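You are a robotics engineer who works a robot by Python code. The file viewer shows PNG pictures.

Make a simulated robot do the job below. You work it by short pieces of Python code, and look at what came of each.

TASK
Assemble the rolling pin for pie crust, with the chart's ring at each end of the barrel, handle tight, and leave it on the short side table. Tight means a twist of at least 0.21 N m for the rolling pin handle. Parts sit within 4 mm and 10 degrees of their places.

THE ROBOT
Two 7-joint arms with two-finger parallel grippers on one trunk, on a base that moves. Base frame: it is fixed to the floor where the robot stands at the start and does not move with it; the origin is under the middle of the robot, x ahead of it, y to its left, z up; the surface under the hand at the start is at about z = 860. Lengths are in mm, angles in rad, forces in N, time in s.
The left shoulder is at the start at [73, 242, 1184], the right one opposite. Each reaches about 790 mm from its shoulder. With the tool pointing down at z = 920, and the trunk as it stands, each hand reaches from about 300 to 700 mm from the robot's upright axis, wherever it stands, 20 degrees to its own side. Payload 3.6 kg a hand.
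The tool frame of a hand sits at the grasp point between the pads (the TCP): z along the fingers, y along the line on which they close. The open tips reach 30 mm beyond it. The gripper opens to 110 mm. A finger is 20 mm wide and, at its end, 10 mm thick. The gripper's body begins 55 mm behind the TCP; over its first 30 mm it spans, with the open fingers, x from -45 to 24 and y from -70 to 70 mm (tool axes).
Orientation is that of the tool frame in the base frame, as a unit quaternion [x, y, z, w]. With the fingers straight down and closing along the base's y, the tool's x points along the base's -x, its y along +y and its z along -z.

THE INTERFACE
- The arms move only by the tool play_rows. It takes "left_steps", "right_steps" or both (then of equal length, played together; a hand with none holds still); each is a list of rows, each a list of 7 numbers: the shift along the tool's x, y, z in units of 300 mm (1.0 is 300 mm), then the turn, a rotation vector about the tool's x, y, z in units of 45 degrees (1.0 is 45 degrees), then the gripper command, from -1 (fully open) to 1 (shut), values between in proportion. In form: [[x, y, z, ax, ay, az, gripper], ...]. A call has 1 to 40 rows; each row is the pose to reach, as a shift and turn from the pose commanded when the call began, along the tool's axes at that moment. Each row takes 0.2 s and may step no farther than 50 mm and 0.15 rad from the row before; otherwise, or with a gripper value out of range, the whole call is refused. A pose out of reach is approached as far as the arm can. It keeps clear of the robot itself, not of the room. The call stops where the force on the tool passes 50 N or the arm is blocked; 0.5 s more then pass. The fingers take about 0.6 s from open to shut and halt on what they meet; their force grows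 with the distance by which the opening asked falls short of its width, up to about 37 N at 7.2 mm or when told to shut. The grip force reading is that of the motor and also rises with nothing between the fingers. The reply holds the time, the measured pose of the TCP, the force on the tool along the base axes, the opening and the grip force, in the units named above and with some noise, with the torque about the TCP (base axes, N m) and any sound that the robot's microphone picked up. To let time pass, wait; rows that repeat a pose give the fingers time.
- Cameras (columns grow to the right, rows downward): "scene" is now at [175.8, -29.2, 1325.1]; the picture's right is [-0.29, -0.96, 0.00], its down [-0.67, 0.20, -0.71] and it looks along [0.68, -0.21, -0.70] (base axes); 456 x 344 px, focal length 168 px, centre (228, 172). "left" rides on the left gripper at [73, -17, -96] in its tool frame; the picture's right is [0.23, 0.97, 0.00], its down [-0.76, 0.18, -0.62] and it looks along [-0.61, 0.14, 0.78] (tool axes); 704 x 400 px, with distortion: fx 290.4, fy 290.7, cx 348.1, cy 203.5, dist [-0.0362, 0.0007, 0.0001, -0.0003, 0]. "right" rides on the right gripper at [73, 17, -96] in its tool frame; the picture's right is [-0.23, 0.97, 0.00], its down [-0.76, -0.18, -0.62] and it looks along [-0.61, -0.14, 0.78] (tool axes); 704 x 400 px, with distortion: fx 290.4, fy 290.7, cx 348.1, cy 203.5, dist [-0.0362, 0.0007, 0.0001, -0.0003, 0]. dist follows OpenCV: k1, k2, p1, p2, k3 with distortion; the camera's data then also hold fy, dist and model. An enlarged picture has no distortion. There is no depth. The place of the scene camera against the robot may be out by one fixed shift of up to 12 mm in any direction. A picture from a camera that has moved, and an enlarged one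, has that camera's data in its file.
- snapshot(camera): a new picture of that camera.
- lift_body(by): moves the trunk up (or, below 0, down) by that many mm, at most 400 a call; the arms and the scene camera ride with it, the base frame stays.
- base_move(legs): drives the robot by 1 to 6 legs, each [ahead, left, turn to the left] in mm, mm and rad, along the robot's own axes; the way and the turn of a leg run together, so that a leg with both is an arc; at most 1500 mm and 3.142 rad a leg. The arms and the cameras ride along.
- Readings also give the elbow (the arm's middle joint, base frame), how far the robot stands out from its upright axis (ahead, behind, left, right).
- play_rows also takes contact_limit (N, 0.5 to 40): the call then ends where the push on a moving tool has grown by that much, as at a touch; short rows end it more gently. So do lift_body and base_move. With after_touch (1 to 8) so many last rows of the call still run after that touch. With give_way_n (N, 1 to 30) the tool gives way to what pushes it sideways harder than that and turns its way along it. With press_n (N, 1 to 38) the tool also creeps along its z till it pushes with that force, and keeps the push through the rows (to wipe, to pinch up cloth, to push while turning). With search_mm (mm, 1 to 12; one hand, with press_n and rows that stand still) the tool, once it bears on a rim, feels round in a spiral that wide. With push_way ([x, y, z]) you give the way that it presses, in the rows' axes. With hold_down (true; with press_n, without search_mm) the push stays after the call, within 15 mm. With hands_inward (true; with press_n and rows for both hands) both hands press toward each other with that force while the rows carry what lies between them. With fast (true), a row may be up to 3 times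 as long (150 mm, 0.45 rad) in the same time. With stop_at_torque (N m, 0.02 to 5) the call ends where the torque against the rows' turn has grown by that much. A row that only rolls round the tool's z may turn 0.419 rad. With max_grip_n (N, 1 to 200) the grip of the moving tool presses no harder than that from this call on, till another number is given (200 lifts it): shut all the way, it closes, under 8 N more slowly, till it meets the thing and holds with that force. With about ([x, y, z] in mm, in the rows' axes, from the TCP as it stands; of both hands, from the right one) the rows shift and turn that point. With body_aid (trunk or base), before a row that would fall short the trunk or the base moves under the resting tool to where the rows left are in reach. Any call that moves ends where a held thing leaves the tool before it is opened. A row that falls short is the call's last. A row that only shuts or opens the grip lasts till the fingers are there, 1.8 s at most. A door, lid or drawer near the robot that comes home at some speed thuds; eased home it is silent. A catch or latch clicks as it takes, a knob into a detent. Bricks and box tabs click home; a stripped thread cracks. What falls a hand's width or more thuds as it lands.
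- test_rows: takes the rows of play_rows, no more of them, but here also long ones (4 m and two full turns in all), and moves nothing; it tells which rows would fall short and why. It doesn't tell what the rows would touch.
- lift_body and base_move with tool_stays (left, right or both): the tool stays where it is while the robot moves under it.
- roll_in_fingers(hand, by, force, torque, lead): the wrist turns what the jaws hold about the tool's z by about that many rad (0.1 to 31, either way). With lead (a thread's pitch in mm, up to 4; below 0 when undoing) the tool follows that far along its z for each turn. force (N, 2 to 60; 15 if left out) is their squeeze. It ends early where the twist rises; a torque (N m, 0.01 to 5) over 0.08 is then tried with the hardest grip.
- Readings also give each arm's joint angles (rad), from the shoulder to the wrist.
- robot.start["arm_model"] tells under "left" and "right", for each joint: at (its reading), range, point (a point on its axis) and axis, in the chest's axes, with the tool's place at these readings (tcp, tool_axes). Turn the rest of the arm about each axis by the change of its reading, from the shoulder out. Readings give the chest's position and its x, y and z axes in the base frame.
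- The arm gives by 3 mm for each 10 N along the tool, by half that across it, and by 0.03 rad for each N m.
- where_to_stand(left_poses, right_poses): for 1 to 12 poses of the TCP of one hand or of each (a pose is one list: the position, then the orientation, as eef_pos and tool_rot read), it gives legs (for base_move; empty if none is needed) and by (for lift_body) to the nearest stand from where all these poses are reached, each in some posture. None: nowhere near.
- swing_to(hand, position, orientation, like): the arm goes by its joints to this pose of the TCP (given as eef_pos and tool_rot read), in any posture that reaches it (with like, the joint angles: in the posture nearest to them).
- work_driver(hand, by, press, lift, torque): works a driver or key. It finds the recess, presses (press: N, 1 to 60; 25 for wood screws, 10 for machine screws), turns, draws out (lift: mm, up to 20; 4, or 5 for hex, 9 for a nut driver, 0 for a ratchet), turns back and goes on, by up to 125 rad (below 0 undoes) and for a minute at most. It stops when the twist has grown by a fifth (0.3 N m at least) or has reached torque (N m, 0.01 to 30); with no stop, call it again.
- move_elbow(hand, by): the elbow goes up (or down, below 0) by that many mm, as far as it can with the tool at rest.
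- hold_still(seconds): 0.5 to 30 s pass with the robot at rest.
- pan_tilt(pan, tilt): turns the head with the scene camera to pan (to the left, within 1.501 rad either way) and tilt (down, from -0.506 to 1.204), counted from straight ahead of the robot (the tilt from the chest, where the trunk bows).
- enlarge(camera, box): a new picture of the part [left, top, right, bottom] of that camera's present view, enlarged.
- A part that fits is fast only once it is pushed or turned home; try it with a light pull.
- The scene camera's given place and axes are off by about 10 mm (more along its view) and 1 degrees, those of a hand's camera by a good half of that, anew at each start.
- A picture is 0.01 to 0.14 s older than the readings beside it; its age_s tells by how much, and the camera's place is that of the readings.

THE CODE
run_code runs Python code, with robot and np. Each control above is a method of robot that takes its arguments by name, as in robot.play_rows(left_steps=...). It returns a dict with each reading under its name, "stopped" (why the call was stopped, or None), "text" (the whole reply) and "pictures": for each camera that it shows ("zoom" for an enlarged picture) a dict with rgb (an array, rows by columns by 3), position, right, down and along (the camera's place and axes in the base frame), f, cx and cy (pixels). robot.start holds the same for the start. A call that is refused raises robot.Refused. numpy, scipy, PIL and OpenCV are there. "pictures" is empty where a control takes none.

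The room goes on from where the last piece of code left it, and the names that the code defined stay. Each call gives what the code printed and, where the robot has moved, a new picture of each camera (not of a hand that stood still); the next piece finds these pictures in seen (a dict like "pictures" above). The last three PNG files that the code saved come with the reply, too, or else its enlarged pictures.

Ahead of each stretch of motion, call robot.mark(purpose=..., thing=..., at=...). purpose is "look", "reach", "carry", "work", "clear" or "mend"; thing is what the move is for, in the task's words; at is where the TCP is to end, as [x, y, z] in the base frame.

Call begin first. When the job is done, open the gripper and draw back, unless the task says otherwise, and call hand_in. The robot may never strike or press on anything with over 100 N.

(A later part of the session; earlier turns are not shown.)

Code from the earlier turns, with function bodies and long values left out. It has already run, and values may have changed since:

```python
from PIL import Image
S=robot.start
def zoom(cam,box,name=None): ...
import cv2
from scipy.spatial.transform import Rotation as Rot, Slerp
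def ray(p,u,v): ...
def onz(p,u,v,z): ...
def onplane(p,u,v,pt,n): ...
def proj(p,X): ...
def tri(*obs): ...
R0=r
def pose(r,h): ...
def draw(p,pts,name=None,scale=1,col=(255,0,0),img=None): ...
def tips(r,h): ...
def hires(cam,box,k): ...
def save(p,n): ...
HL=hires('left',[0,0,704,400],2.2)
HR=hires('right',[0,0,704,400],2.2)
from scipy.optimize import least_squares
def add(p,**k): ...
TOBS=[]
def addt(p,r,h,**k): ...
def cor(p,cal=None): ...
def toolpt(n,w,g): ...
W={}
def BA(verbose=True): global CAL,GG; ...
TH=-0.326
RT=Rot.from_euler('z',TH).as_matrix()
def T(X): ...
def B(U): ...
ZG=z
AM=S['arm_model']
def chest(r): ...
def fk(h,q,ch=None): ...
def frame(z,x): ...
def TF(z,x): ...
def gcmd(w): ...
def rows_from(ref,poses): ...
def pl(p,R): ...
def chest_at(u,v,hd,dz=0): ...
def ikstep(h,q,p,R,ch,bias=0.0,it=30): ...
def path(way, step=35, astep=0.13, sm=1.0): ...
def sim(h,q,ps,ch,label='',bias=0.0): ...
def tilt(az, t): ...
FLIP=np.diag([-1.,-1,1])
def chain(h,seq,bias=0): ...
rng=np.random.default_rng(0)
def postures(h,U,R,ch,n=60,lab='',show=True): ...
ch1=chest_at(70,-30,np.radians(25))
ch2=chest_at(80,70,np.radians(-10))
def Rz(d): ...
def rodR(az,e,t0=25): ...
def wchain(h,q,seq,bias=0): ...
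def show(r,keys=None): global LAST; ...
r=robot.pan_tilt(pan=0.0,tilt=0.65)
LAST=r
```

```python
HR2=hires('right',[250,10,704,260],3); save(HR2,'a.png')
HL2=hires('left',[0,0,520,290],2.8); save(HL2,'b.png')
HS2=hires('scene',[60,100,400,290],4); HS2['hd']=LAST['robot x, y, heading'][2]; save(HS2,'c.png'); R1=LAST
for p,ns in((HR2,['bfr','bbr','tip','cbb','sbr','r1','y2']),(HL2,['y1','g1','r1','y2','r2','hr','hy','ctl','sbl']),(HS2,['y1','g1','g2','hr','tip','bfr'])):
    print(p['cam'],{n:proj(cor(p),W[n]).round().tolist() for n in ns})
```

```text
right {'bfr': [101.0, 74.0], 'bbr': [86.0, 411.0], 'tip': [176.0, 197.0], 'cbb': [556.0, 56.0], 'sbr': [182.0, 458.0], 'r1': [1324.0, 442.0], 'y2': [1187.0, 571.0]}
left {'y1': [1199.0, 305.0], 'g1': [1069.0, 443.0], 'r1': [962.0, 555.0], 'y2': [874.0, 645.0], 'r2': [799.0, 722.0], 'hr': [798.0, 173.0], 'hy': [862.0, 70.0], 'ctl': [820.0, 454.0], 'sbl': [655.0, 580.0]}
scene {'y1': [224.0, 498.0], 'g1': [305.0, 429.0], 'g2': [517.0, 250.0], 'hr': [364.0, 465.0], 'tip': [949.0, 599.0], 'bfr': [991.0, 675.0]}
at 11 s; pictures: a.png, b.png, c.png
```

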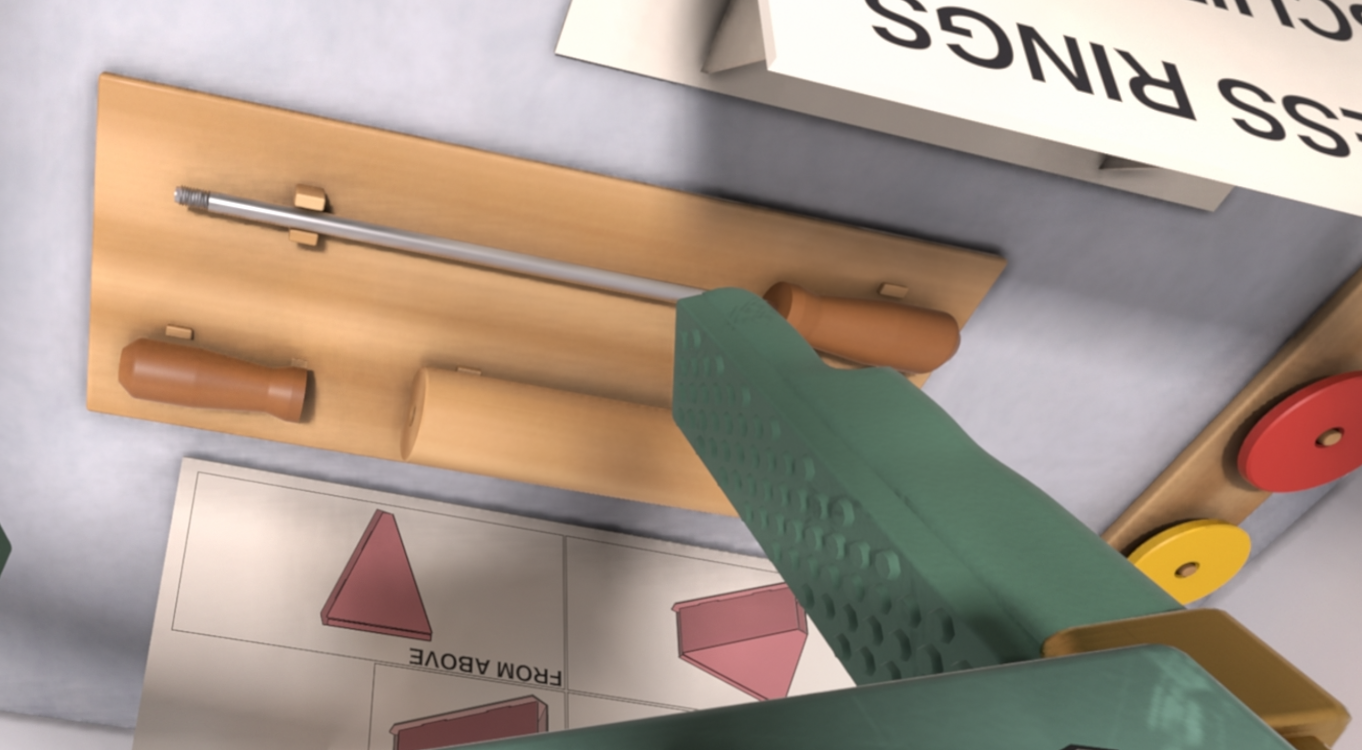

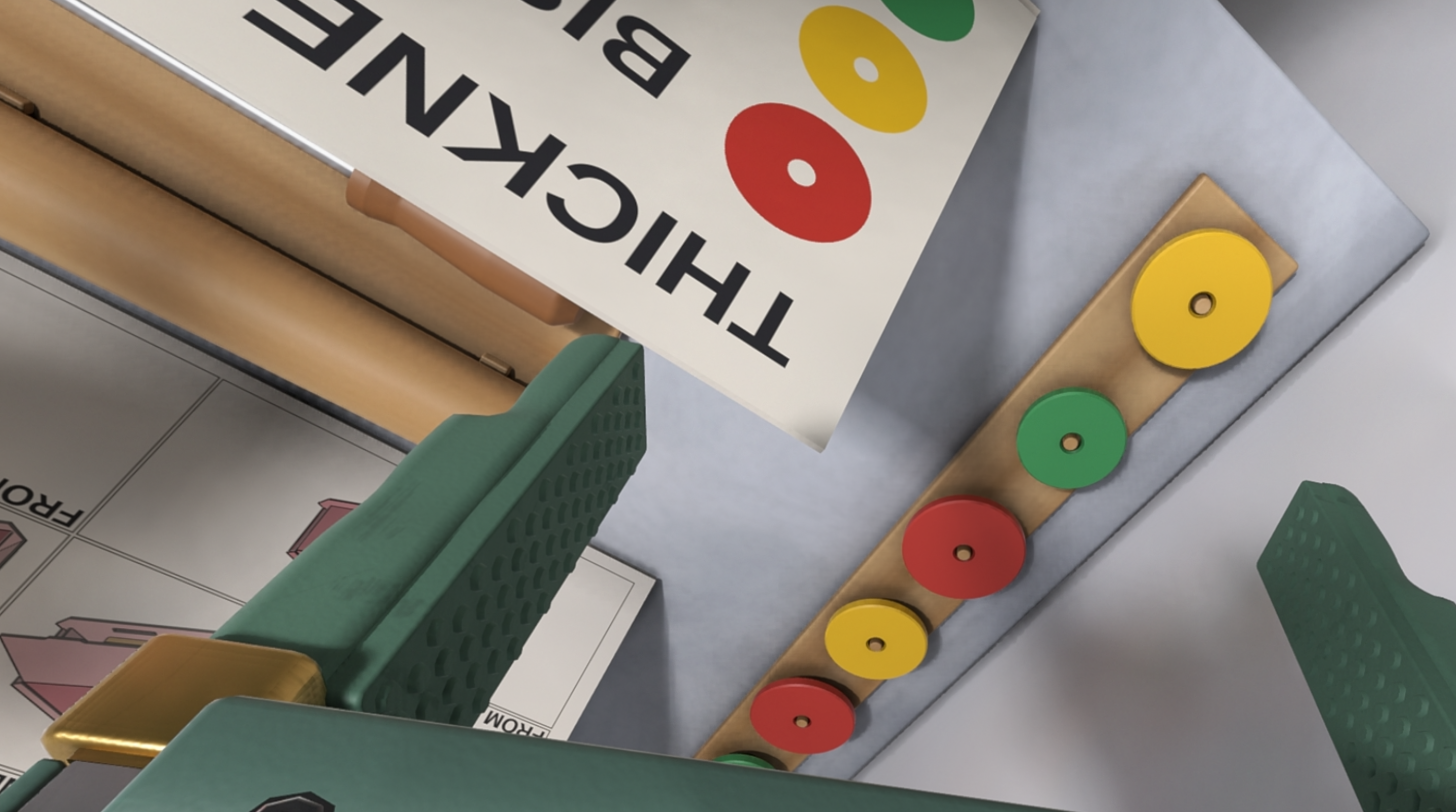

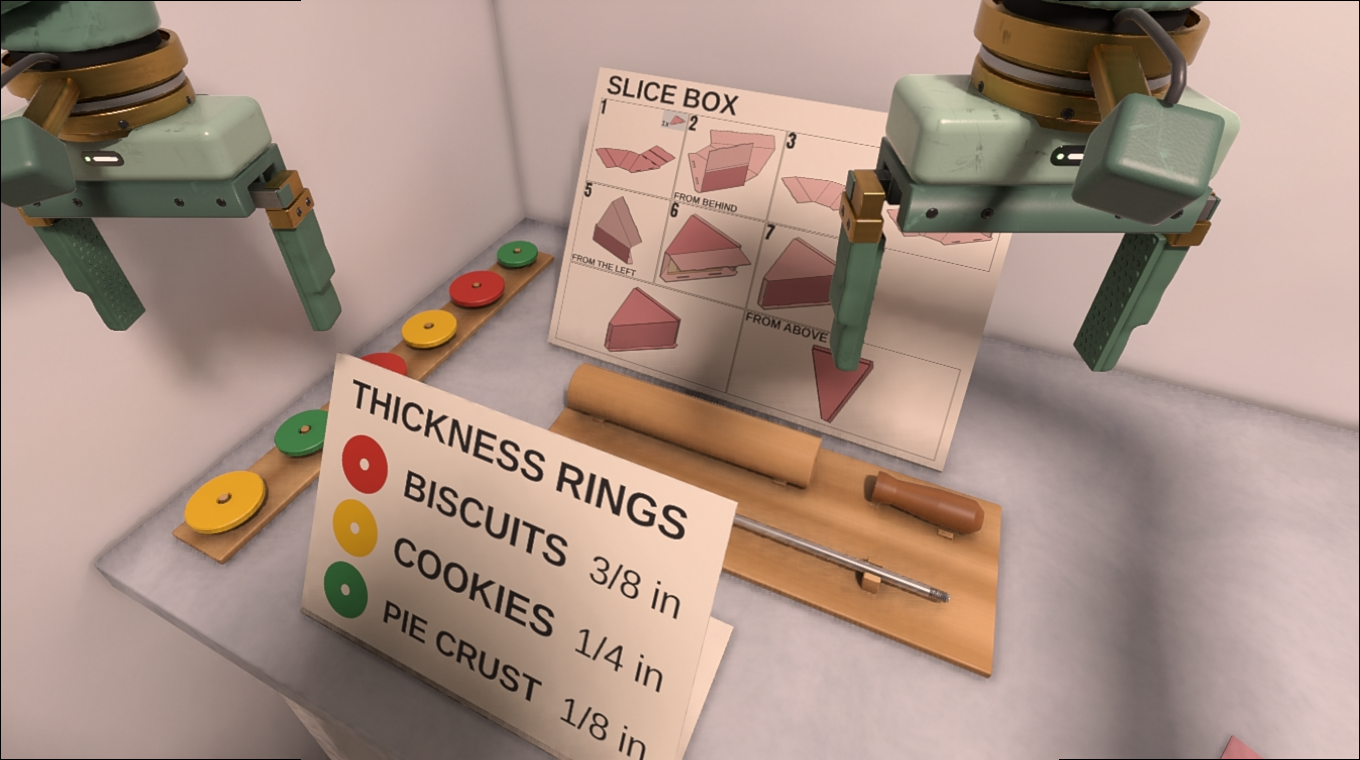

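```python
add(HR2,bfr=(101,75),bbr=(87,409),tip=(175,196),cbb=(555,54),sbr=(184,459),r1=(1330,437),y2=(1188,569),ctr=(773,68))
add(HL2,y1=(1202,304),g1=(1071,442),r1=(964,553),y2=(876,644),r2=(802,722),hr=(801,173),hy=(866,70),ctl=(823,452),sbl=(657,579),rkr=(1204,174),rkl=(1298,267),tc=(1429,233))
add(HS2,y1=(223,497),g1=(305,428),y2=(429,325),r2=(476,285),g2=(517,250),hr=(364,464),hy=(355,528),hg=(345,589),ctl=(336,354),sbl=(548,343),sbr=(941,470),bbr=(1001,506),bfr=(991,675),tip=(949,598),cbb=(732,626),ctr=(737,503),rkl=(174,534),rkr=(222,560))
addt(HS2,R1,'right',bp=(932,213),ap=(987,214),fmm=(1074,345))
addt(HS2,R1,'left',am=(179,202),bm=(221,203),ap=(78,202),fpm=(145,316))
BA(False)
for n in('y1','g1','r1','y2','r2','g2','tip','bfr','bbr','rkl','rkr','ctl','ctr'): print(n,T(W[n]),end='; ')
rr=cor(HR2);l=cor(HL2);s=cor(HS2)
for zz in(880,883):
    print('\n',zz,'rod',T(onz(rr,175,196,zz)),T(onz(rr,670,292,zz)),'L',T(onz(l,349,167,zz)),T(onz(l,80,14,zz)),'butt',T(onz(rr,958,343,zz)))
print('chock',T(onz(rr,893,291,870)),T(onz(rr,179,331,870)),T(onz(rr,298,362,870)),T(onz(rr,469,371,870)),T(onz(l,497,365,870)))
```

```text
y1 [394.9 529.5 890.9]; g1 [476.2 530.1 891.1]; r1 [559.6 531.2 888.2]; y2 [640.3 530.8 889.1]; r2 [720.1 529.8 891.5]; g2 [809.4 537.1 885.4]; tip [566.1 -21.9 882. ]; bfr [531.4 -57.3 867.4]; bbr [678.3 -53.6 869.9]; rkl [362.1 560.7 866.6]; rkr [361.2 499.7 870.2]; ctl [ 463.7  415.2 1039.4]; ctr [ 467.2  115.  1039.7]; 
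 880 rod [566.7 -22.2 880. ] [561.4 195.4 880. ] L [561.4 234.7 880. ] [566.2 149.  880. ] butt [556.  334.2 880. ]

 883 rod [565.8 -22.  883. ] [560.6 193.9 883. ] L [559.6 236.  883. ] [564.4 151.  883. ] butt [555.2 331.6 883. ]
chock [543.  297.9 870. ] [628.5 -14.  870. ] [632.   43.4 870. ] [619.5 124.5 870. ] [615.9 304.2 870. ]
at 11 s; pictures: none, as the robot has not moved
```

```python
CMD={h:pose(LAST,h) for h in('left','right')}; GR={'left':-1.,'right':-1.}
def resample(start,ps,n):
    if len(ps)==n: return ps
    al=[start]+ps;s=np.arange(len(al));t=np.linspace(0,len(ps),n+1)[1:]
    P=np.stack([np.interp(t,s,[a[0][i] for a in al]) for i in range(3)],1);G=np.interp(t,s,[a[2] for a in al]);Q=Slerp(s,Rot.from_matrix([a[1] for a in al]))(t).as_matrix()
    return list(zip(P,Q,G))
def plan(left=None,right=None,**k):
    d={}
    for h,w in(('left',left),('right',right)):
        if w:
            way=[(*CMD[h],GR[h])]
            for U,R,g in w: way.append((B(U),way[-1][1] if R is None else R,way[-1][2] if g is None else gcmd(g)))
            d[h]=path(way,**k)
    n=max(map(len,d.values()))
    return {h:resample((*CMD[h],GR[h]),ps,n) for h,ps in d.items()}
def test(d):
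    for h,ps in d.items():
        for b in(0,.03): sim(h,LAST[h+'_joint angles'],ps,chest(LAST),'',b)
    print(robot.test_rows(**{h+'_steps':rows_from(CMD[h],ps) for h,ps in d.items()})['text'])
def play(d,quiet=False,**k):
    global LAST
    r=robot.play_rows(**{h+'_steps':rows_from(CMD[h],ps) for h,ps in d.items()},**k)
    for h,ps in d.items():
        GR[h]=ps[-1][2];m=pose(r,h);e=m[0]-ps[-1][0];a=Rot.from_matrix(m[1]@ps[-1][1].T).as_rotvec()
        if r['stopped'] or np.linalg.norm(e)>6 or np.linalg.norm(a)>0.04 or 'press_n' in k or 'give_way_n' in k: CMD[h]=m;print(h,'RESYNC',end=' ')
        else: CMD[h]=ps[-1][:2]
        print(h,'off',T(e),(RT.T@a).round(3))
    LAST=r
    if not quiet: show(r)
    return r
def mark(purpose,thing,U): robot.mark(purpose=purpose,thing=thing,at=[round(float(a),1) for a in B(U)])
RG=tilt(20,40)@FLIP; RR=tilt(91.5,25)
g1=np.array([477,531,885.]);tg=g1-RT.T@RG@np.array([2,0,21.]);print(tg)
d=plan(left=[([445,515,1080],tilt(22,22)@FLIP,85),(tg+[-3,-1,55],RG,72)],right=[([558,175,1090],tilt(100,20),55),([558,258,960],RR,50)])
test(d)
q=sim('right',LAST['right_joint angles'],d['right']+[(B([558,287,900]),RR,0)],chest(LAST));_,_,pts,ax=fk('right',q,chest(LAST));print(T(pts[5]),RT.T@ax[5])
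q=sim('left',LAST['left_joint angles'],d['left']+[(B(tg),RG,0)],chest(LAST));_,_,pts,ax=fk('left',q,chest(LAST));print(T(pts[5]),RT.T@ax[5])
```

```text
[465.755 526.907 902.373]
left  23 err 0.000 [ 1.24  1.09 -1.22  1.81  1.22 -1.16  1.04] elbow [  61.7  524.5 1116.1] vmax 527.7 zmin 1116.1
left  23 err 0.000 [ 1.15  1.08 -1.09  1.81  1.22 -1.21  1.02] elbow [  61.   521.3 1102.6] vmax 528.1 zmin 1102.6
right  23 err 0.001 [ 1.55  0.17 -1.49  1.31 -2.11  1.35 -0.41] elbow [ 530.  -110.2 1134.4] vmax -110.2 zmin 1134.4
right  23 err 0.001 [ 1.71  0.17 -1.72  1.31 -1.85  1.15 -0.34] elbow [ 533.  -107.2 1175.5] vmax -107.2 zmin 1175.4
every row is in reach
right  24 err 0.001 [ 1.45  0.04 -1.51  1.09 -2.12  1.24 -0.47] elbow [ 507.4  -76.4 1102.4] vmax -76.4 zmin 1102.4
[ 560.1  206.6 1072.1] [-0.786  0.548 -0.287]
left  24 err 0.000 [ 1.15  1.05 -1.25  1.73  1.08 -1.02  1.03] elbow [  67.3  518.4 1094.7] vmax 527.7 zmin 1094.7
[ 351.   485.1 1047.9] [-0.687 -0.721 -0.095]
at 11 s; pictures: scene
```

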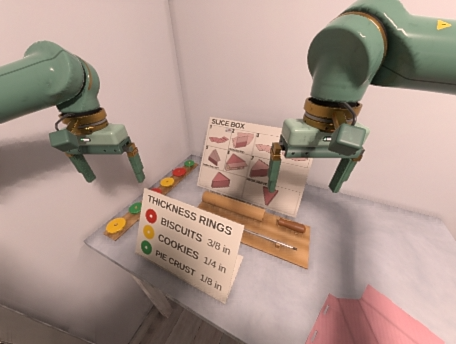

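```python
mark('reach','green ring (left hand) and rod handle (right hand)',tg)
r=play(d)
```

```text
left off [ 0.6 -0.6 -0.9] [-0.002  0.004  0.002]
right off [-0.5  1.3  0.8] [-0.    -0.002 -0.005]
t 16.6 stopped: None
left T [463.4 525.3 956.5] z [ 0.601  0.22  -0.769] x [-0.722 -0.265 -0.64 ] w 71.4 0.1 F [-1.0, 0.5, 0.3] [0.02, -0.01, 0.0] 
    q [1.25, 1.094, -1.227, 1.81, 1.222, -1.159, 1.051] elb [  60.3  523.5 1116.7]
right T [557.5 259.3 960.8] z [-0.007  0.422 -0.907] x [-0.021  0.906  0.422] w 49.9 0.0 F [-0.9, -1.4, 0.2] [-0.03, 0.02, 0.01] 
    q [1.566, 0.176, -1.504, 1.319, -2.1, 1.339, -0.396] elb [ 530.7 -111.2 1137.4]
base [ 72.9 -31.8] 25.0 chest [111.6, -45.2, 1186.4] out [620.0, 324.0, 578.0, 332.0]
  >> left joints allow a turn about the tool's z of: [4.189, -1.92]
  >> right joints allow a turn about the tool's z of: [3.84, -2.618]
at 17 s; pictures: scene, right, left
```

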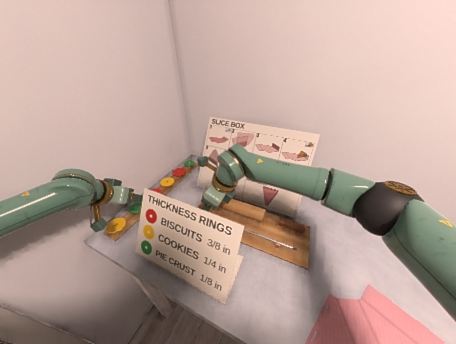

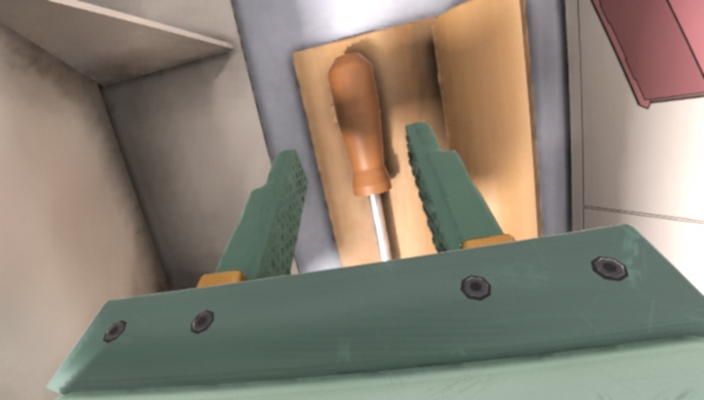

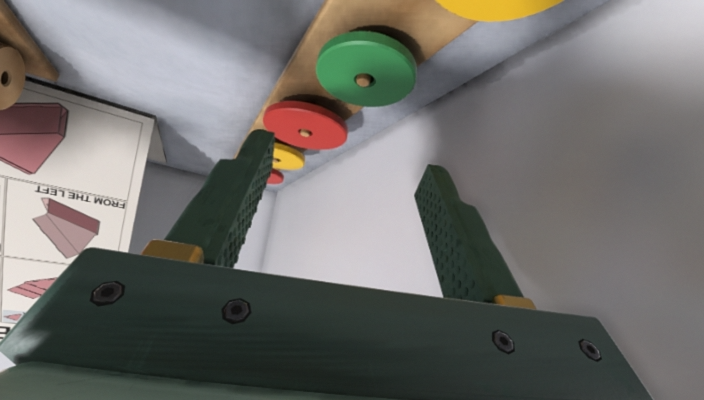

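```python
R2=LAST
HR3=hires('right',[240,10,520,280],4); save(HR3,'a.png')
HL3=hires('left',[220,0,480,230],4.5); save(HL3,'b.png')
HL3b=hires('left',[0,0,180,140],4); save(HL3b,'c.png')
for h,p in(('left',HL3),('right',HR3)):
    t,R=pose(R2,h); print(R.T@(p['position']-t), R.T@p['along'])
    print({n:proj(cor(p),t+R@toolpt(n,R2[h+'_gripper_width'],GG)).round().tolist() for n in('fmp','fmm','fpp','fpm')})
for p,ns in((HL3,['g1','r1','y2']),(HL3b,['sbl'])):
    print(p['cam'],{n:proj(cor(p),W[n]).round().tolist() for n in ns})
```

```text
[ 73.588 -16.439 -95.969] [-0.606  0.139  0.783]
{'fmp': [233.0, 609.0], 'fmm': [223.0, 770.0], 'fpp': [927.0, 749.0], 'fpm': [864.0, 889.0]}
[ 71.14   18.314 -95.887] [-0.607 -0.139  0.782]
{'fmp': [184.0, 561.0], 'fmm': [239.0, 694.0], 'fpp': [633.0, 465.0], 'fpm': [653.0, 613.0]}
left {'g1': [635.0, 391.0], 'r1': [381.0, 611.0], 'y2': [246.0, 732.0]}
left {'sbl': [607.0, 479.0]}
at 17 s; pictures: a.png, b.png, c.png
```

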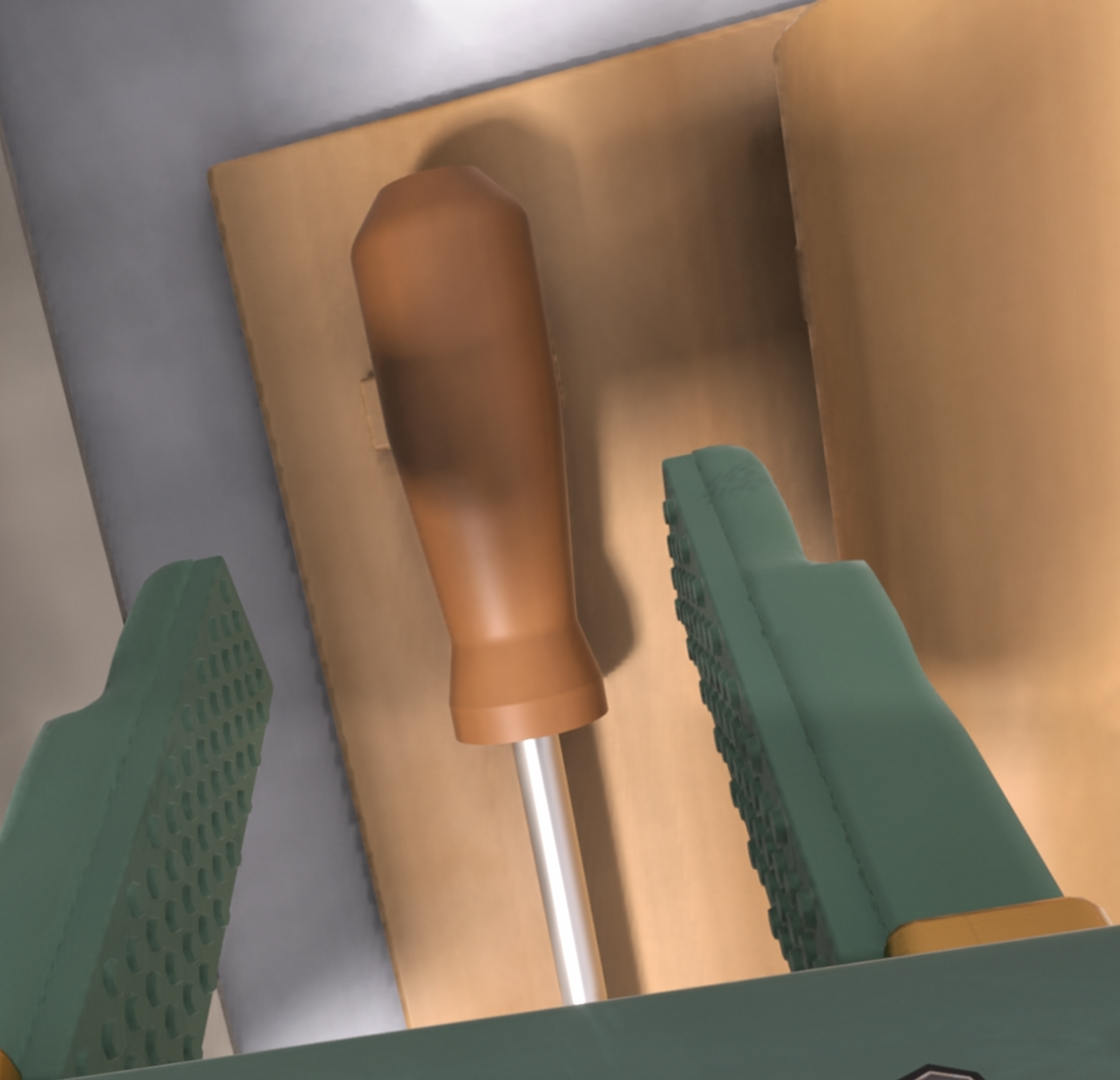

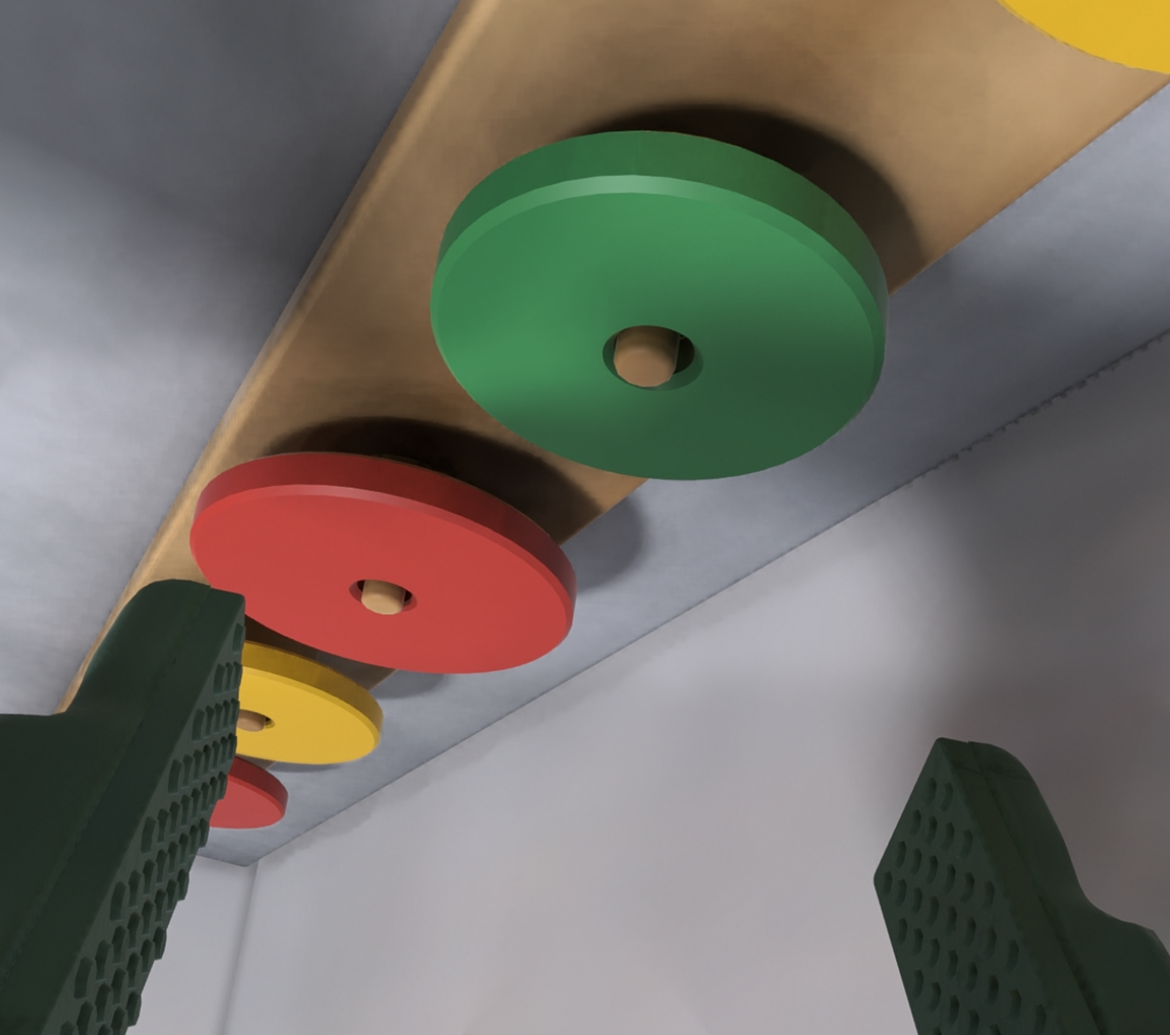

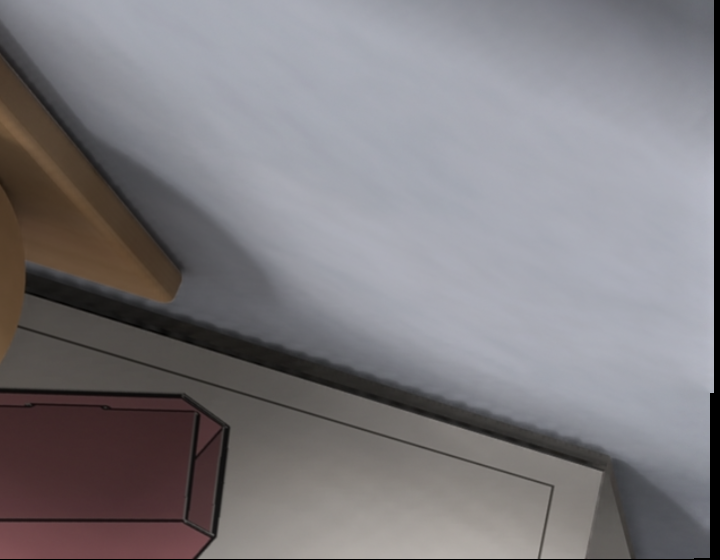

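```python
def camtool(p):
    s=-1 if p['cam']=='left' else 1
    al=np.array([-0.6067,-s*0.1404,0.7824]);ri=np.array([-s*0.2255,0.9742,0]);al/=np.linalg.norm(al);ri-=al*(ri@al);ri/=np.linalg.norm(ri)
    Mt=np.stack([ri,np.cross(al,ri),al],1);M=np.stack([p['right'],p['down'],p['along']],1)
    R=Rot.from_matrix(M@Mt.T).as_matrix();return p['position']-R@np.array([73,s*17,-96.]),R
for h,L in(('left',[(R0,HL),(R1,HL2),(R2,HL3)]),('right',[(R0,HR),(R1,HR2),(R2,HR3)])):
    for r_,p in L:
        t,R=pose(r_,h);t2,R_=camtool(p);print(h,T(t2-t),Rot.from_matrix(R_@R.T).as_rotvec().round(4),'fk',T(fk(h,r_[h+'_joint angles'],chest(r_))[0]-t))
TOBS=[(p,camtool(p) if p['cam']!='scene' else tp,w,n,uv) for p,tp,w,n,uv in TOBS]
def addc(p,r,**k):
    for n,uv in k.items(): TOBS.append((p,camtool(p),r[p['cam']+'_gripper_width'],n,np.array(uv,float)))
addc(HR3,R2,fmp=(221,556),fmm=(273,687),fpp=(663,460))
addc(HL3,R2,fmp=(244,596),fpp=(938,738),fpm=(873,880))
add(HL3,g1=(645,364),r1=(383,601),y2=(250,722),tbl=(247,864))
add(HS2,tbl=(526,217));add(HL3b,sbl=(604,470),bbl=(174,303))
add(HR3,bfl=(210,170),chk=(375,449));add(HR2,bfl=(1006,260),chk=(883,284))
BA()
print({n:T(W[n]).tolist() for n in W})
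```

```text
left [ 1.2  0.1 -0.6] [-0.003 -0.005 -0.   ] fk [-1.6 -2.4 -0.8]
left [ 1.1  1.6 -1.7] [-0.002 -0.002  0.   ] fk [-0.3 -0.7 -1. ]
left [-0.6  0.3 -0.5] [-0.001  0.001 -0.001] fk [-0.8 -0.8  0.5]
right [ 1.7 -1.8  0.9] [ 0.001  0.001 -0.001] fk [-1.6 -1.9 -1. ]
right [ 1.3 -0.5 -0.4] [-0.001 -0.001 -0.001] fk [-1.4 -0.5 -1. ]
right [ 1.5 -1.6 -0.9] [-0.001 -0.001  0.001] fk [-0.2 -1.3  1.1]
scene sbr [-1.688 -0.731]
left hy [ 1.584 -0.167]
left rkl [ 0.931 -1.26 ]
left tc [ 0.669 -1.338]
right y2 [ 0.067 -1.27 ]
right r1 [ 2.125 -1.708]
left rkl [-1.4    0.626]
scene ctl [ 0.996 -1.469]
scene bp [-1.403  0.55 ]
scene ap [-0.918  1.25 ]
scene fmm [-1.577  0.862]
scene bm [ 2.281 -0.666]
scene fpm [0.089 1.239]
left fmp [2.262 0.952]
left fmm [-0.7 -1.6]
scene ap [-1.662  0.166]
scene fpm [-0.4   -3.631]
cal [[ -2.427 -14.017  -7.661   0.01   -0.004  -0.002]
 [  0.253  -1.691   5.409   0.005  -0.006   0.005]
 [ -1.736   2.302   6.603  -0.002  -0.006  -0.001]] [ 0.198 -4.037  3.449] 
sd [[0.912 2.728 2.272 0.002 0.001 0.001]
 [0.198 0.791 0.746 0.002 0.001 0.002]
 [0.177 0.772 0.752 0.002 0.001 0.001]] 
g [ 23.445 -63.714  25.18   45.922   9.724   1.134  30.799]
bbr [ 628.6 -271.1  865.2] [2.9 1.8 4.3]
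bfl [605.5 155.1 862.5] [0.5 1.2 2.3]
bfr [ 487.2 -227.1  862.6] [1.1 0.9 2.4]
cbb [502.2 -47.6 858.7] [1.1 0.6 2.4]
chk [608.  101.6 867.6] [0.4 0.7 2. ]
ctl [ 573.7  244.8 1037.2] [1.  0.4 1.5]
ctr [ 482.   -41.1 1035.1] [0.6 0.6 1.6]
g1 [623.6 350.2 886.8] [1.1 0.4 0.9]
g2 [945.  250.1 880. ] [24.1  8.9 15.4]
hg [480.5 234.  890.6] [0.7 0.5 1.1]
hr [527.1 218.8 975.8] [0.7 0.4 1.1]
hy [503.9 226.6 933.1] [0.7 0.4 1.2]
p1 [ 436.1 -269.2  854.6] [1.5 1.7 4. ]
p2 [ 469.7 -378.7  855.5] [2.1 3.4 5. ]
r1 [702.6 323.9 885.6] [1.  0.4 0.7]
r2 [855.4 271.2 887.6] [3.3 1.2 2.6]
rkl [524.5 415.5 863.3] [1.2 1.6 2.7]
rkr [504.1 357.9 866.9] [0.9 1.  2.2]
sbl [792.3 171.2 863.1] [1.2 0.7 1. ]
sbr [ 664.2 -229.7  861.6] [3.7 1.5 5. ]
tbl [1066.5  276.7  855. ] [4.7 1.2 1.9]
tc [494.5 462.5 859.3] [1.1 2.1 3.1]
tip [ 531.9 -204.6  877.1] [1.4 0.8 2.8]
y1 [545.8 375.6 887.2] [1.  1.  1.7]
y2 [779.5 297.9 885.7] [1.1 0.5 0.8]
{'bbr': [682.3, -55.5, 865.2], 'bfr': [534.2, -59.1, 862.6], 'cbb': [491.0, 115.7, 858.7], 'ctl': [465.1, 415.7, 1037.2], 'g1': [478.6, 531.5, 886.8], 'g2': [815.1, 539.6, 880.0], 'hg': [380.2, 375.6, 890.6], 'hr': [429.3, 376.1, 975.8], 'hy': [404.8, 376.1, 933.1], 'p1': [499.3, -115.3, 854.6], 'p2': [566.3, -208.3, 855.5], 'r1': [561.9, 531.9, 885.6], 'r2': [723.5, 530.8, 887.6], 'rkl': [363.8, 561.6, 863.3], 'rkr': [362.9, 500.5, 866.9], 'sbl': [695.8, 415.9, 863.1], 'sbr': [702.8, -4.9, 861.6], 'tc': [320.4, 596.5, 859.3], 'tip': [569.4, -23.4, 877.1], 'y1': [396.8, 530.6, 887.2], 'y2': [643.1, 531.9, 885.7], 'ctr': [469.8, 115.4, 1035.1], 'bfl': [523.9, 340.9, 862.5], 'chk': [543.5, 290.9, 867.6], 'tbl': [921.7, 603.7, 855.0]}
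at 17 s; pictures: none, as the robot has not moved
```

```python
def circ(c,n,r,N=90):
    n=np.array(n,float);n/=np.linalg.norm(n);a=np.cross(n,[0.3,0.5,0.81]);a/=np.linalg.norm(a);b=np.cross(n,a);t=np.linspace(0,2*np.pi,N)
    return np.array(c)+r*(np.outer(np.cos(t),a)+np.outer(np.sin(t),b))
def poly(p,curves,name=None,img=None,col=(0,255,255)):
    im=p['rgb'].copy() if img is None else img
    for c in curves: cv2.polylines(im,[np.round(np.clip(proj(p,c),-1e4,1e4)*8).astype(np.int32)],False,col,1,cv2.LINE_AA,3)
    if name: Image.fromarray(im).save(name)
    return im
def circres(p,uvs,c,n,r):
    q=proj(p,circ(c,n,r,720));a,b=q[:-1],q[1:];out=[]
    for uv in uvs:
        i=np.argmin(np.linalg.norm((a+b)/2-uv,axis=1));t=b[i]-a[i];w=np.array(uv)-a[i];out.append((t[0]*w[1]-t[1]*w[0])/np.linalg.norm(t))
    return np.array(out)
l=cor(HL3)
top=[(437,310),(500,222),(630,193),(760,224),(850,295),(872,360),(820,446),(690,479),(560,453),(470,384)]
hole=[(603,354),(650,325),(702,360),(655,390),(620,332),(688,337),(690,381),(617,378)]
for zz in(883,884,885,886):
    f=lambda x:np.concatenate([circres(l,top,B([x[0],x[1],zz]),[0,0,1],x[2]),circres(l,hole,B([x[0],x[1],zz]),[0,0,1],x[3])])
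    s_=least_squares(f,[478,532,25,5.7]);print(zz,s_.x,np.abs(s_.fun).max(),T(onz(cor(ZG),342,203,zz)))
rr=cor(HR3)
def linepts(p,uvs,a,b):
    out=[]
    for uv in uvs:
        o,dd=ray(p,*uv);n=np.cross(dd,b);n/=np.linalg.norm(n);s=np.linalg.lstsq(np.stack([dd,-b],1),a-o,rcond=None)[0];out.append((s[1],(o-a)@n))
    return np.array(out)
a=B([569.3,-23.3,878]);b=onz(rr,536,738,878)-a;b/=np.linalg.norm(b);print(T(onz(rr,536,738,878)),T(onz(rr,585,1002,878)),T(onz(rr,440,233,878)),RT.T@b)
print(linepts(rr,[(512,742),(559,735),(457,738),(607,712),(450,700),(602,672),(453,645),(577,620),(403,480),(566,448),(370,350),(548,320),(351,255),(526,212),(382,190),(474,167)],a,b).round(1).tolist())
```

```text
883 [481.829 534.008  25.051   5.822] 5.266205581640956 [480.8 533.  883. ]
884 [480.605 533.367  24.793   5.762] 5.266205680332582 [480.4 532.5 884. ]
885 [479.381 532.726  24.536   5.703] 5.266205794009991 [479.9 532.1 885. ]
886 [478.156 532.085  24.279   5.643] 5.266205831849657 [479.5 531.6 886. ]
[562.9 238.7 878. ] [563.6 189.4 878. ] [561.3 320.1 878. ] [-0.024  1.     0.   ]
[[262.2, -4.1], [261.9, 3.9], [264.9, -13.2], [264.3, 12.5], [271.6, -13.0], [271.2, 12.9], [280.6, -10.6], [280.5, 10.4], [308.4, -13.1], [307.9, 13.6], [329.0, -14.0], [327.4, 14.3], [343.2, -13.8], [343.4, 13.9], [351.4, -7.1], [351.4, 7.4]]
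at 17 s; pictures: none, as the robot has not moved
```

```python
def tcp_for(U,R,off): return np.array(U,float)-RT.T@R@np.array(off,float)
tl=tcp_for([480,532.8,881.5],RG,[2,0,21.5])-[0,-0.3,-1.0]
tr=tcp_for([561.3,311,878],RR,[0,0,21.3])-[1,-.3,-.1]
d=plan(left=[(tl,RG,72)],right=[(tr+[0,-6,18],RR,48),(tr,RR,48)],step=20)
test(d)
r=play(d,contact_limit=8)
if not r['stopped']:
    r=play(plan(left=[(tl,RG,0)],right=[(tr,RR,0)],sm=0))
```

```text
left  8 err 0.001 [ 1.15  1.04 -1.26  1.71  1.08 -1.01  1.03] elbow [  70.1  518.2 1094.2] vmax 524.8 zmin 1094.2
left  8 err 0.001 [ 1.04  1.02 -1.1   1.71  1.08 -1.07  0.98] elbow [  67.2  513.  1077.4] vmax 524.4 zmin 1077.4
right  8 err 0.000 [ 1.46 -0.02 -1.52  0.98 -2.08  1.23 -0.52] elbow [ 497.5  -57.8 1104.7] vmax -57.8 zmin 1104.7
right  8 err 0.000 [ 1.51 -0.02 -1.62  0.98 -1.96  1.15 -0.49] elbow [ 500.4  -56.5 1118.3] vmax -56.5 zmin 1117.4
every row is in reach
left off [-0.1 -1.1 -0.1] [ 0.002 -0.004 -0.002]
right off [-0.9 -0.8  1.8] [-0.001 -0.    -0.001]
t 20.5 stopped: None
left T [468.3 527.8 900.2] z [ 0.607  0.22  -0.763] x [-0.718 -0.26  -0.646] w 71.4 0.2 F [0.3, 0.1, 0.2] [-0.03, -0.04, 0.0] 
    q [1.143, 1.04, -1.244, 1.714, 1.072, -1.016, 1.031] elb [  69.5  518.3 1092.1]
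right T [559.6 301.5 899.2] z [-0.01   0.422 -0.907] x [-0.023  0.906  0.422] w 46.9 0.0 F [-0.7, -1.1, 5.3] [-0.04, 0.06, 0.02] 
    q [1.463, -0.016, -1.522, 0.991, -2.082, 1.227, -0.508] elb [ 498.8  -57.3 1105. ]
base [ 72.9 -31.8] 25.0 chest [110.9, -45.0, 1187.0] out [633.0, 324.0, 568.0, 296.0]
  >> left joints allow a turn about the tool's z of: [4.538, -2.094]
  >> right joints allow a turn about the tool's z of: [3.84, -2.443]
left off [-0.1 -1.1 -0.3] [ 0.003 -0.003  0.001]
right off [-1.  -0.3  1.8] [0.    0.001 0.002]
t 21.9 stopped: None
left T [468.3 527.8 900. ] z [ 0.606  0.223 -0.763] x [-0.717 -0.261 -0.646] w 50.2 36.9 F [-0.8, -0.5, 1.2] [-0.01, 0.0, -0.03] 
    q [1.141, 1.04, -1.244, 1.714, 1.07, -1.016, 1.031] elb [  69.5  518.3 1092.1]
right T [559.6 302.  899.2] z [-0.012  0.423 -0.906] x [-0.025  0.906  0.423] w 26.7 37.1 F [-0.2, 0.0, 5.4] [-0.09, 0.02, -0.04] 
    q [1.461, -0.017, -1.522, 0.988, -2.08, 1.225, -0.51] elb [ 498.1  -57.2 1107.5]
base [ 72.9 -31.8] 25.0 chest [110.9, -44.9, 1187.0] out [633.0, 324.0, 568.0, 296.0]
  >> left_mean force: [-0.03, -0.09, 0.8]
  >> right_mean force: [-0.24, -0.75, 5.6]
  >> left joints allow a turn about the tool's z of: [4.538, -2.094]
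  >> right joints allow a turn about the tool's z of: [3.84, -2.443]
at 22 s; pictures: scene, right, left
```

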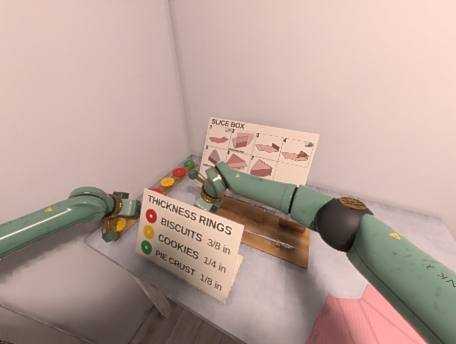

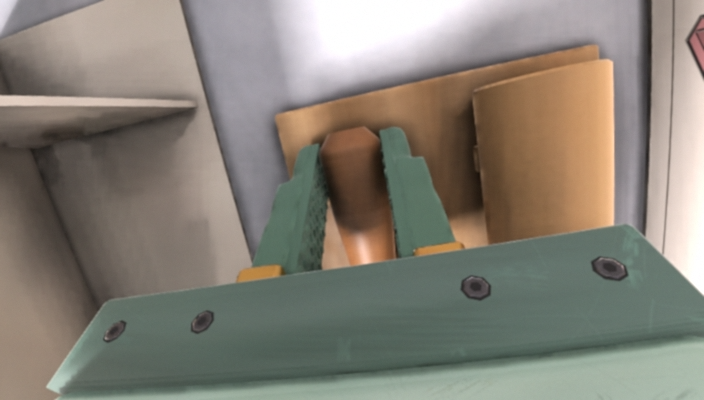

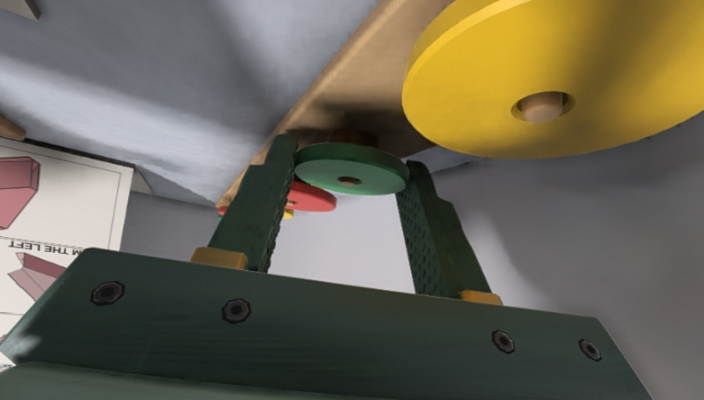

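```python
R3=LAST
HR4=hires('right',[280,110,440,275],4);HL4=hires('left',[280,120,425,205],4.8)
rod_in_tool=pose(R3,'right')[1].T@B([0.024,-1,0]); tip_in_tool=camtool(HR4)[1].T@(B([569.3,-23.3,878])-camtool(HR4)[0]);print(rod_in_tool,tip_in_tool)
mark('carry','green ring and rod',[555,215,1120])
d=plan(left=[(tl+[0,0,70],RG,None),([450,515,1100],tilt(18,38)@FLIP,None),([465,440,1170],tilt(0,40)@FLIP,None)],right=[(tr+[0,0,50],RR,None),([558,215,1110],rodR(-92,15),None)],sm=1.3)
test(d)
r=play(d)
HR5=hires('right',[280,110,440,275],4);HL5=hires('left',[280,120,425,205],4.8)
Image.fromarray(np.hstack([HR4['rgb'],HR5['rgb']])).save('a.png');Image.fromarray(np.hstack([HL4['rgb'],HL5['rgb']])).save('b.png')
```

```text
[-0.906 -0.004 -0.423] [-302.185    1.89  -118.883]
left  14 err 0.000 [ 1.68  1.02 -1.08  1.88  1.9  -1.64  0.91] elbow [  96.9  527.  1190.4] vmax 530.9 zmin 1093.7
left  14 err 0.000 [ 1.57  0.98 -0.94  1.88  1.89 -1.73  0.93] elbow [ 105.8  524.9 1173. ] vmax 529.1 zmin 1091.4
right  14 err 0.001 [ 1.95  0.14 -1.56  1.24 -1.94  1.83 -0.57] elbow [ 521.2 -102.5 1257.7] vmax -57.6 zmin 1106.3
right  14 err 0.001 [ 2.05  0.13 -1.72  1.24 -1.73  1.69 -0.53] elbow [ 513.7 -103.9 1283.6] vmax -57.5 zmin 1108.2
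every row is in reach
left off [ 0.  -0.1 -1.4] [ 0.001  0.003 -0.001]
right off [-1.4 -1.4 -0.3] [0.002 0.005 0.002]
t 25.9 stopped: None
left T [ 465.   439.9 1168.6] z [ 0.64   0.    -0.768] x [-0.768  0.001 -0.64 ] w 50.2 37.1 F [0.6, 0.4, -0.7] [-0.01, 0.01, -0.02] 
    q [1.682, 1.019, -1.091, 1.885, 1.901, -1.635, 0.908] elb [  99.7  526.3 1192.6]
right T [ 556.6  213.6 1109.7] z [ 0.001  0.175 -0.985] x [0.034 0.984 0.175] w 26.7 37.4 F [-0.2, -0.8, -1.3] [0.07, -0.02, -0.02] 
    q [1.95, 0.147, -1.552, 1.251, -1.951, 1.834, -0.559] elb [ 522.7 -102.5 1257. ]
base [ 72.9 -31.8] 25.0 chest [111.1, -45.6, 1187.9] out [607.0, 324.0, 569.0, 322.0]
  >> left joints allow a turn about the tool's z of: [4.014, -2.094]
  >> right joints allow a turn about the tool's z of: [3.84, -2.443]
at 26 s; pictures: scene, right, left, a.png, b.png
```

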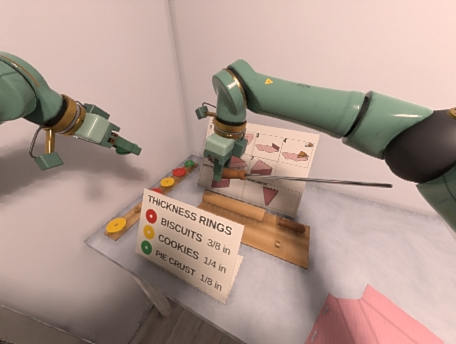

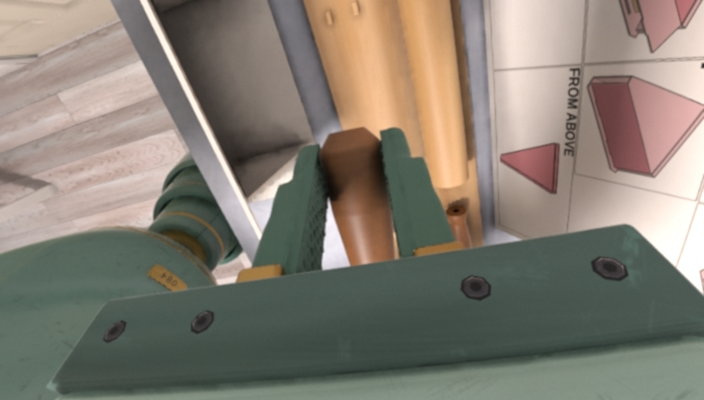

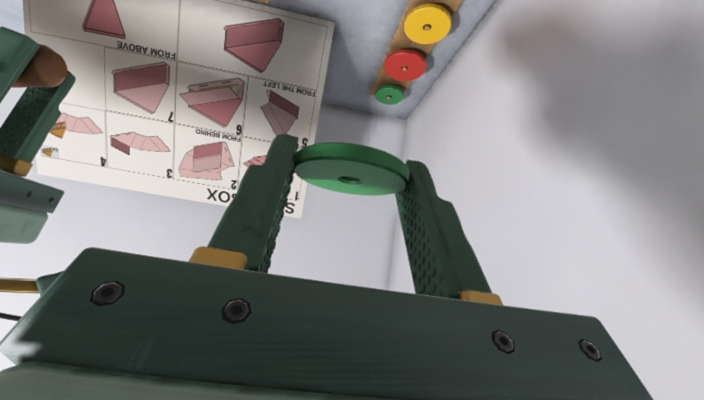

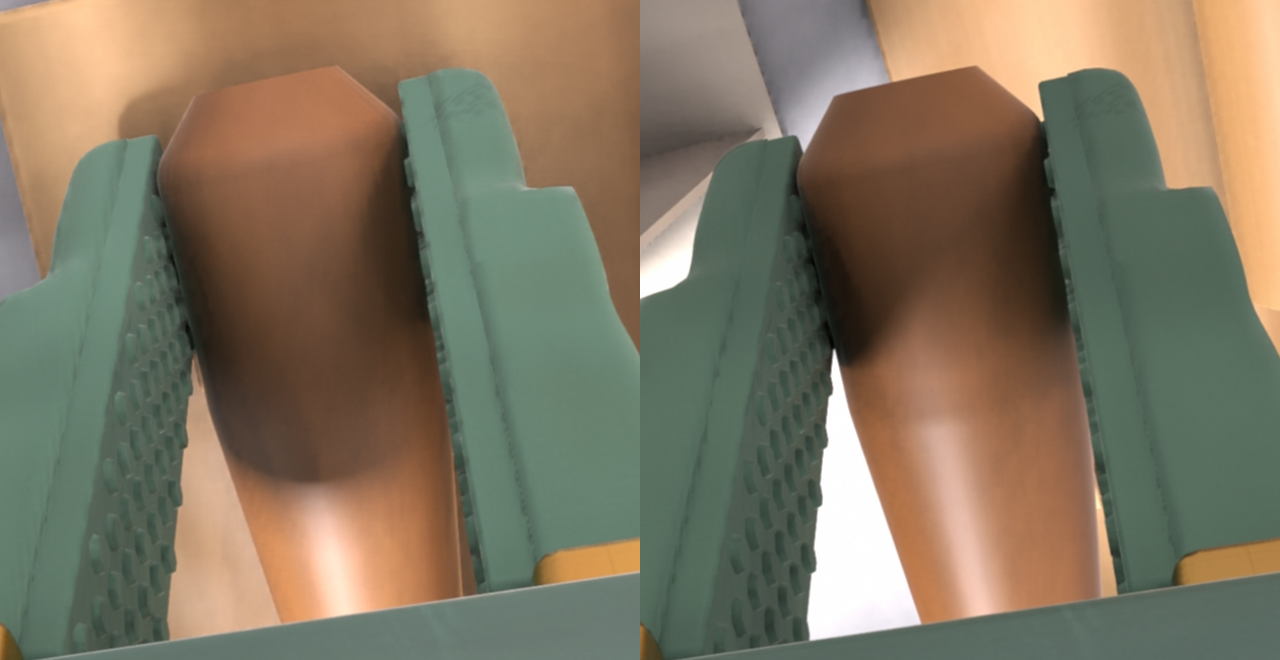

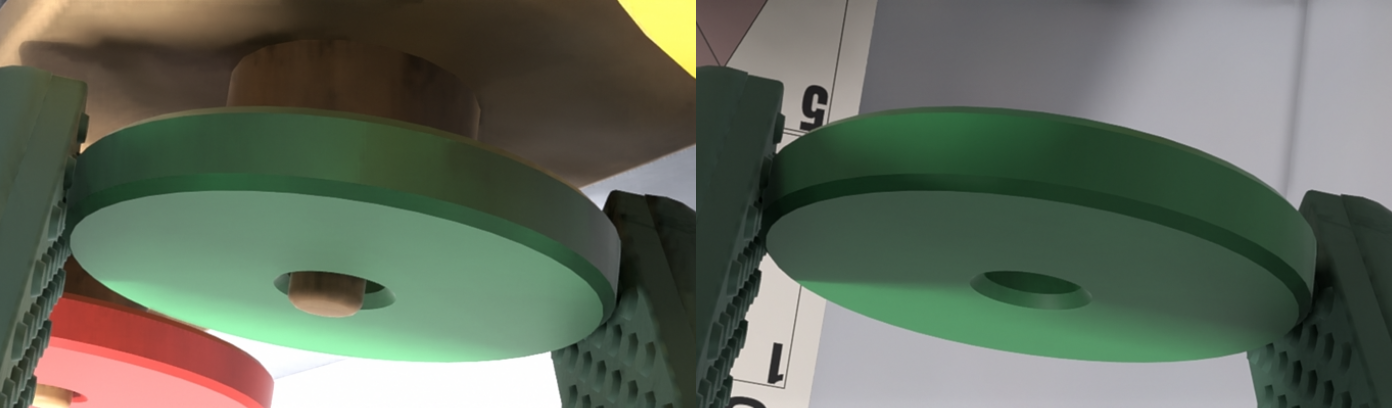

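```python
R4=LAST
HL6=hires('left',[310,0,470,125],5);save(HL6,'a.png')
HR6=hires('right',[300,0,520,250],4);save(HR6,'b.png')
HS6=hires('scene',[90,120,410,280],4.5);HS6['hd']=LAST['robot x, y, heading'][2];save(HS6,'c.png')
t,R=pose(LAST,'right');print(proj(cor(HS6),t+R@tip_in_tool))
print({n:proj(cor(HL6),W[n]).round().tolist() for n in('y2','r2','g2','sbl','tbl')})
```

```text
[1354.276  298.193]
{'y2': [590.0, 125.0], 'r2': [471.0, 338.0], 'g2': [408.0, 488.0], 'sbl': [122.0, 101.0], 'tbl': [477.0, 600.0]}
at 26 s; pictures: a.png, b.png, c.png
```

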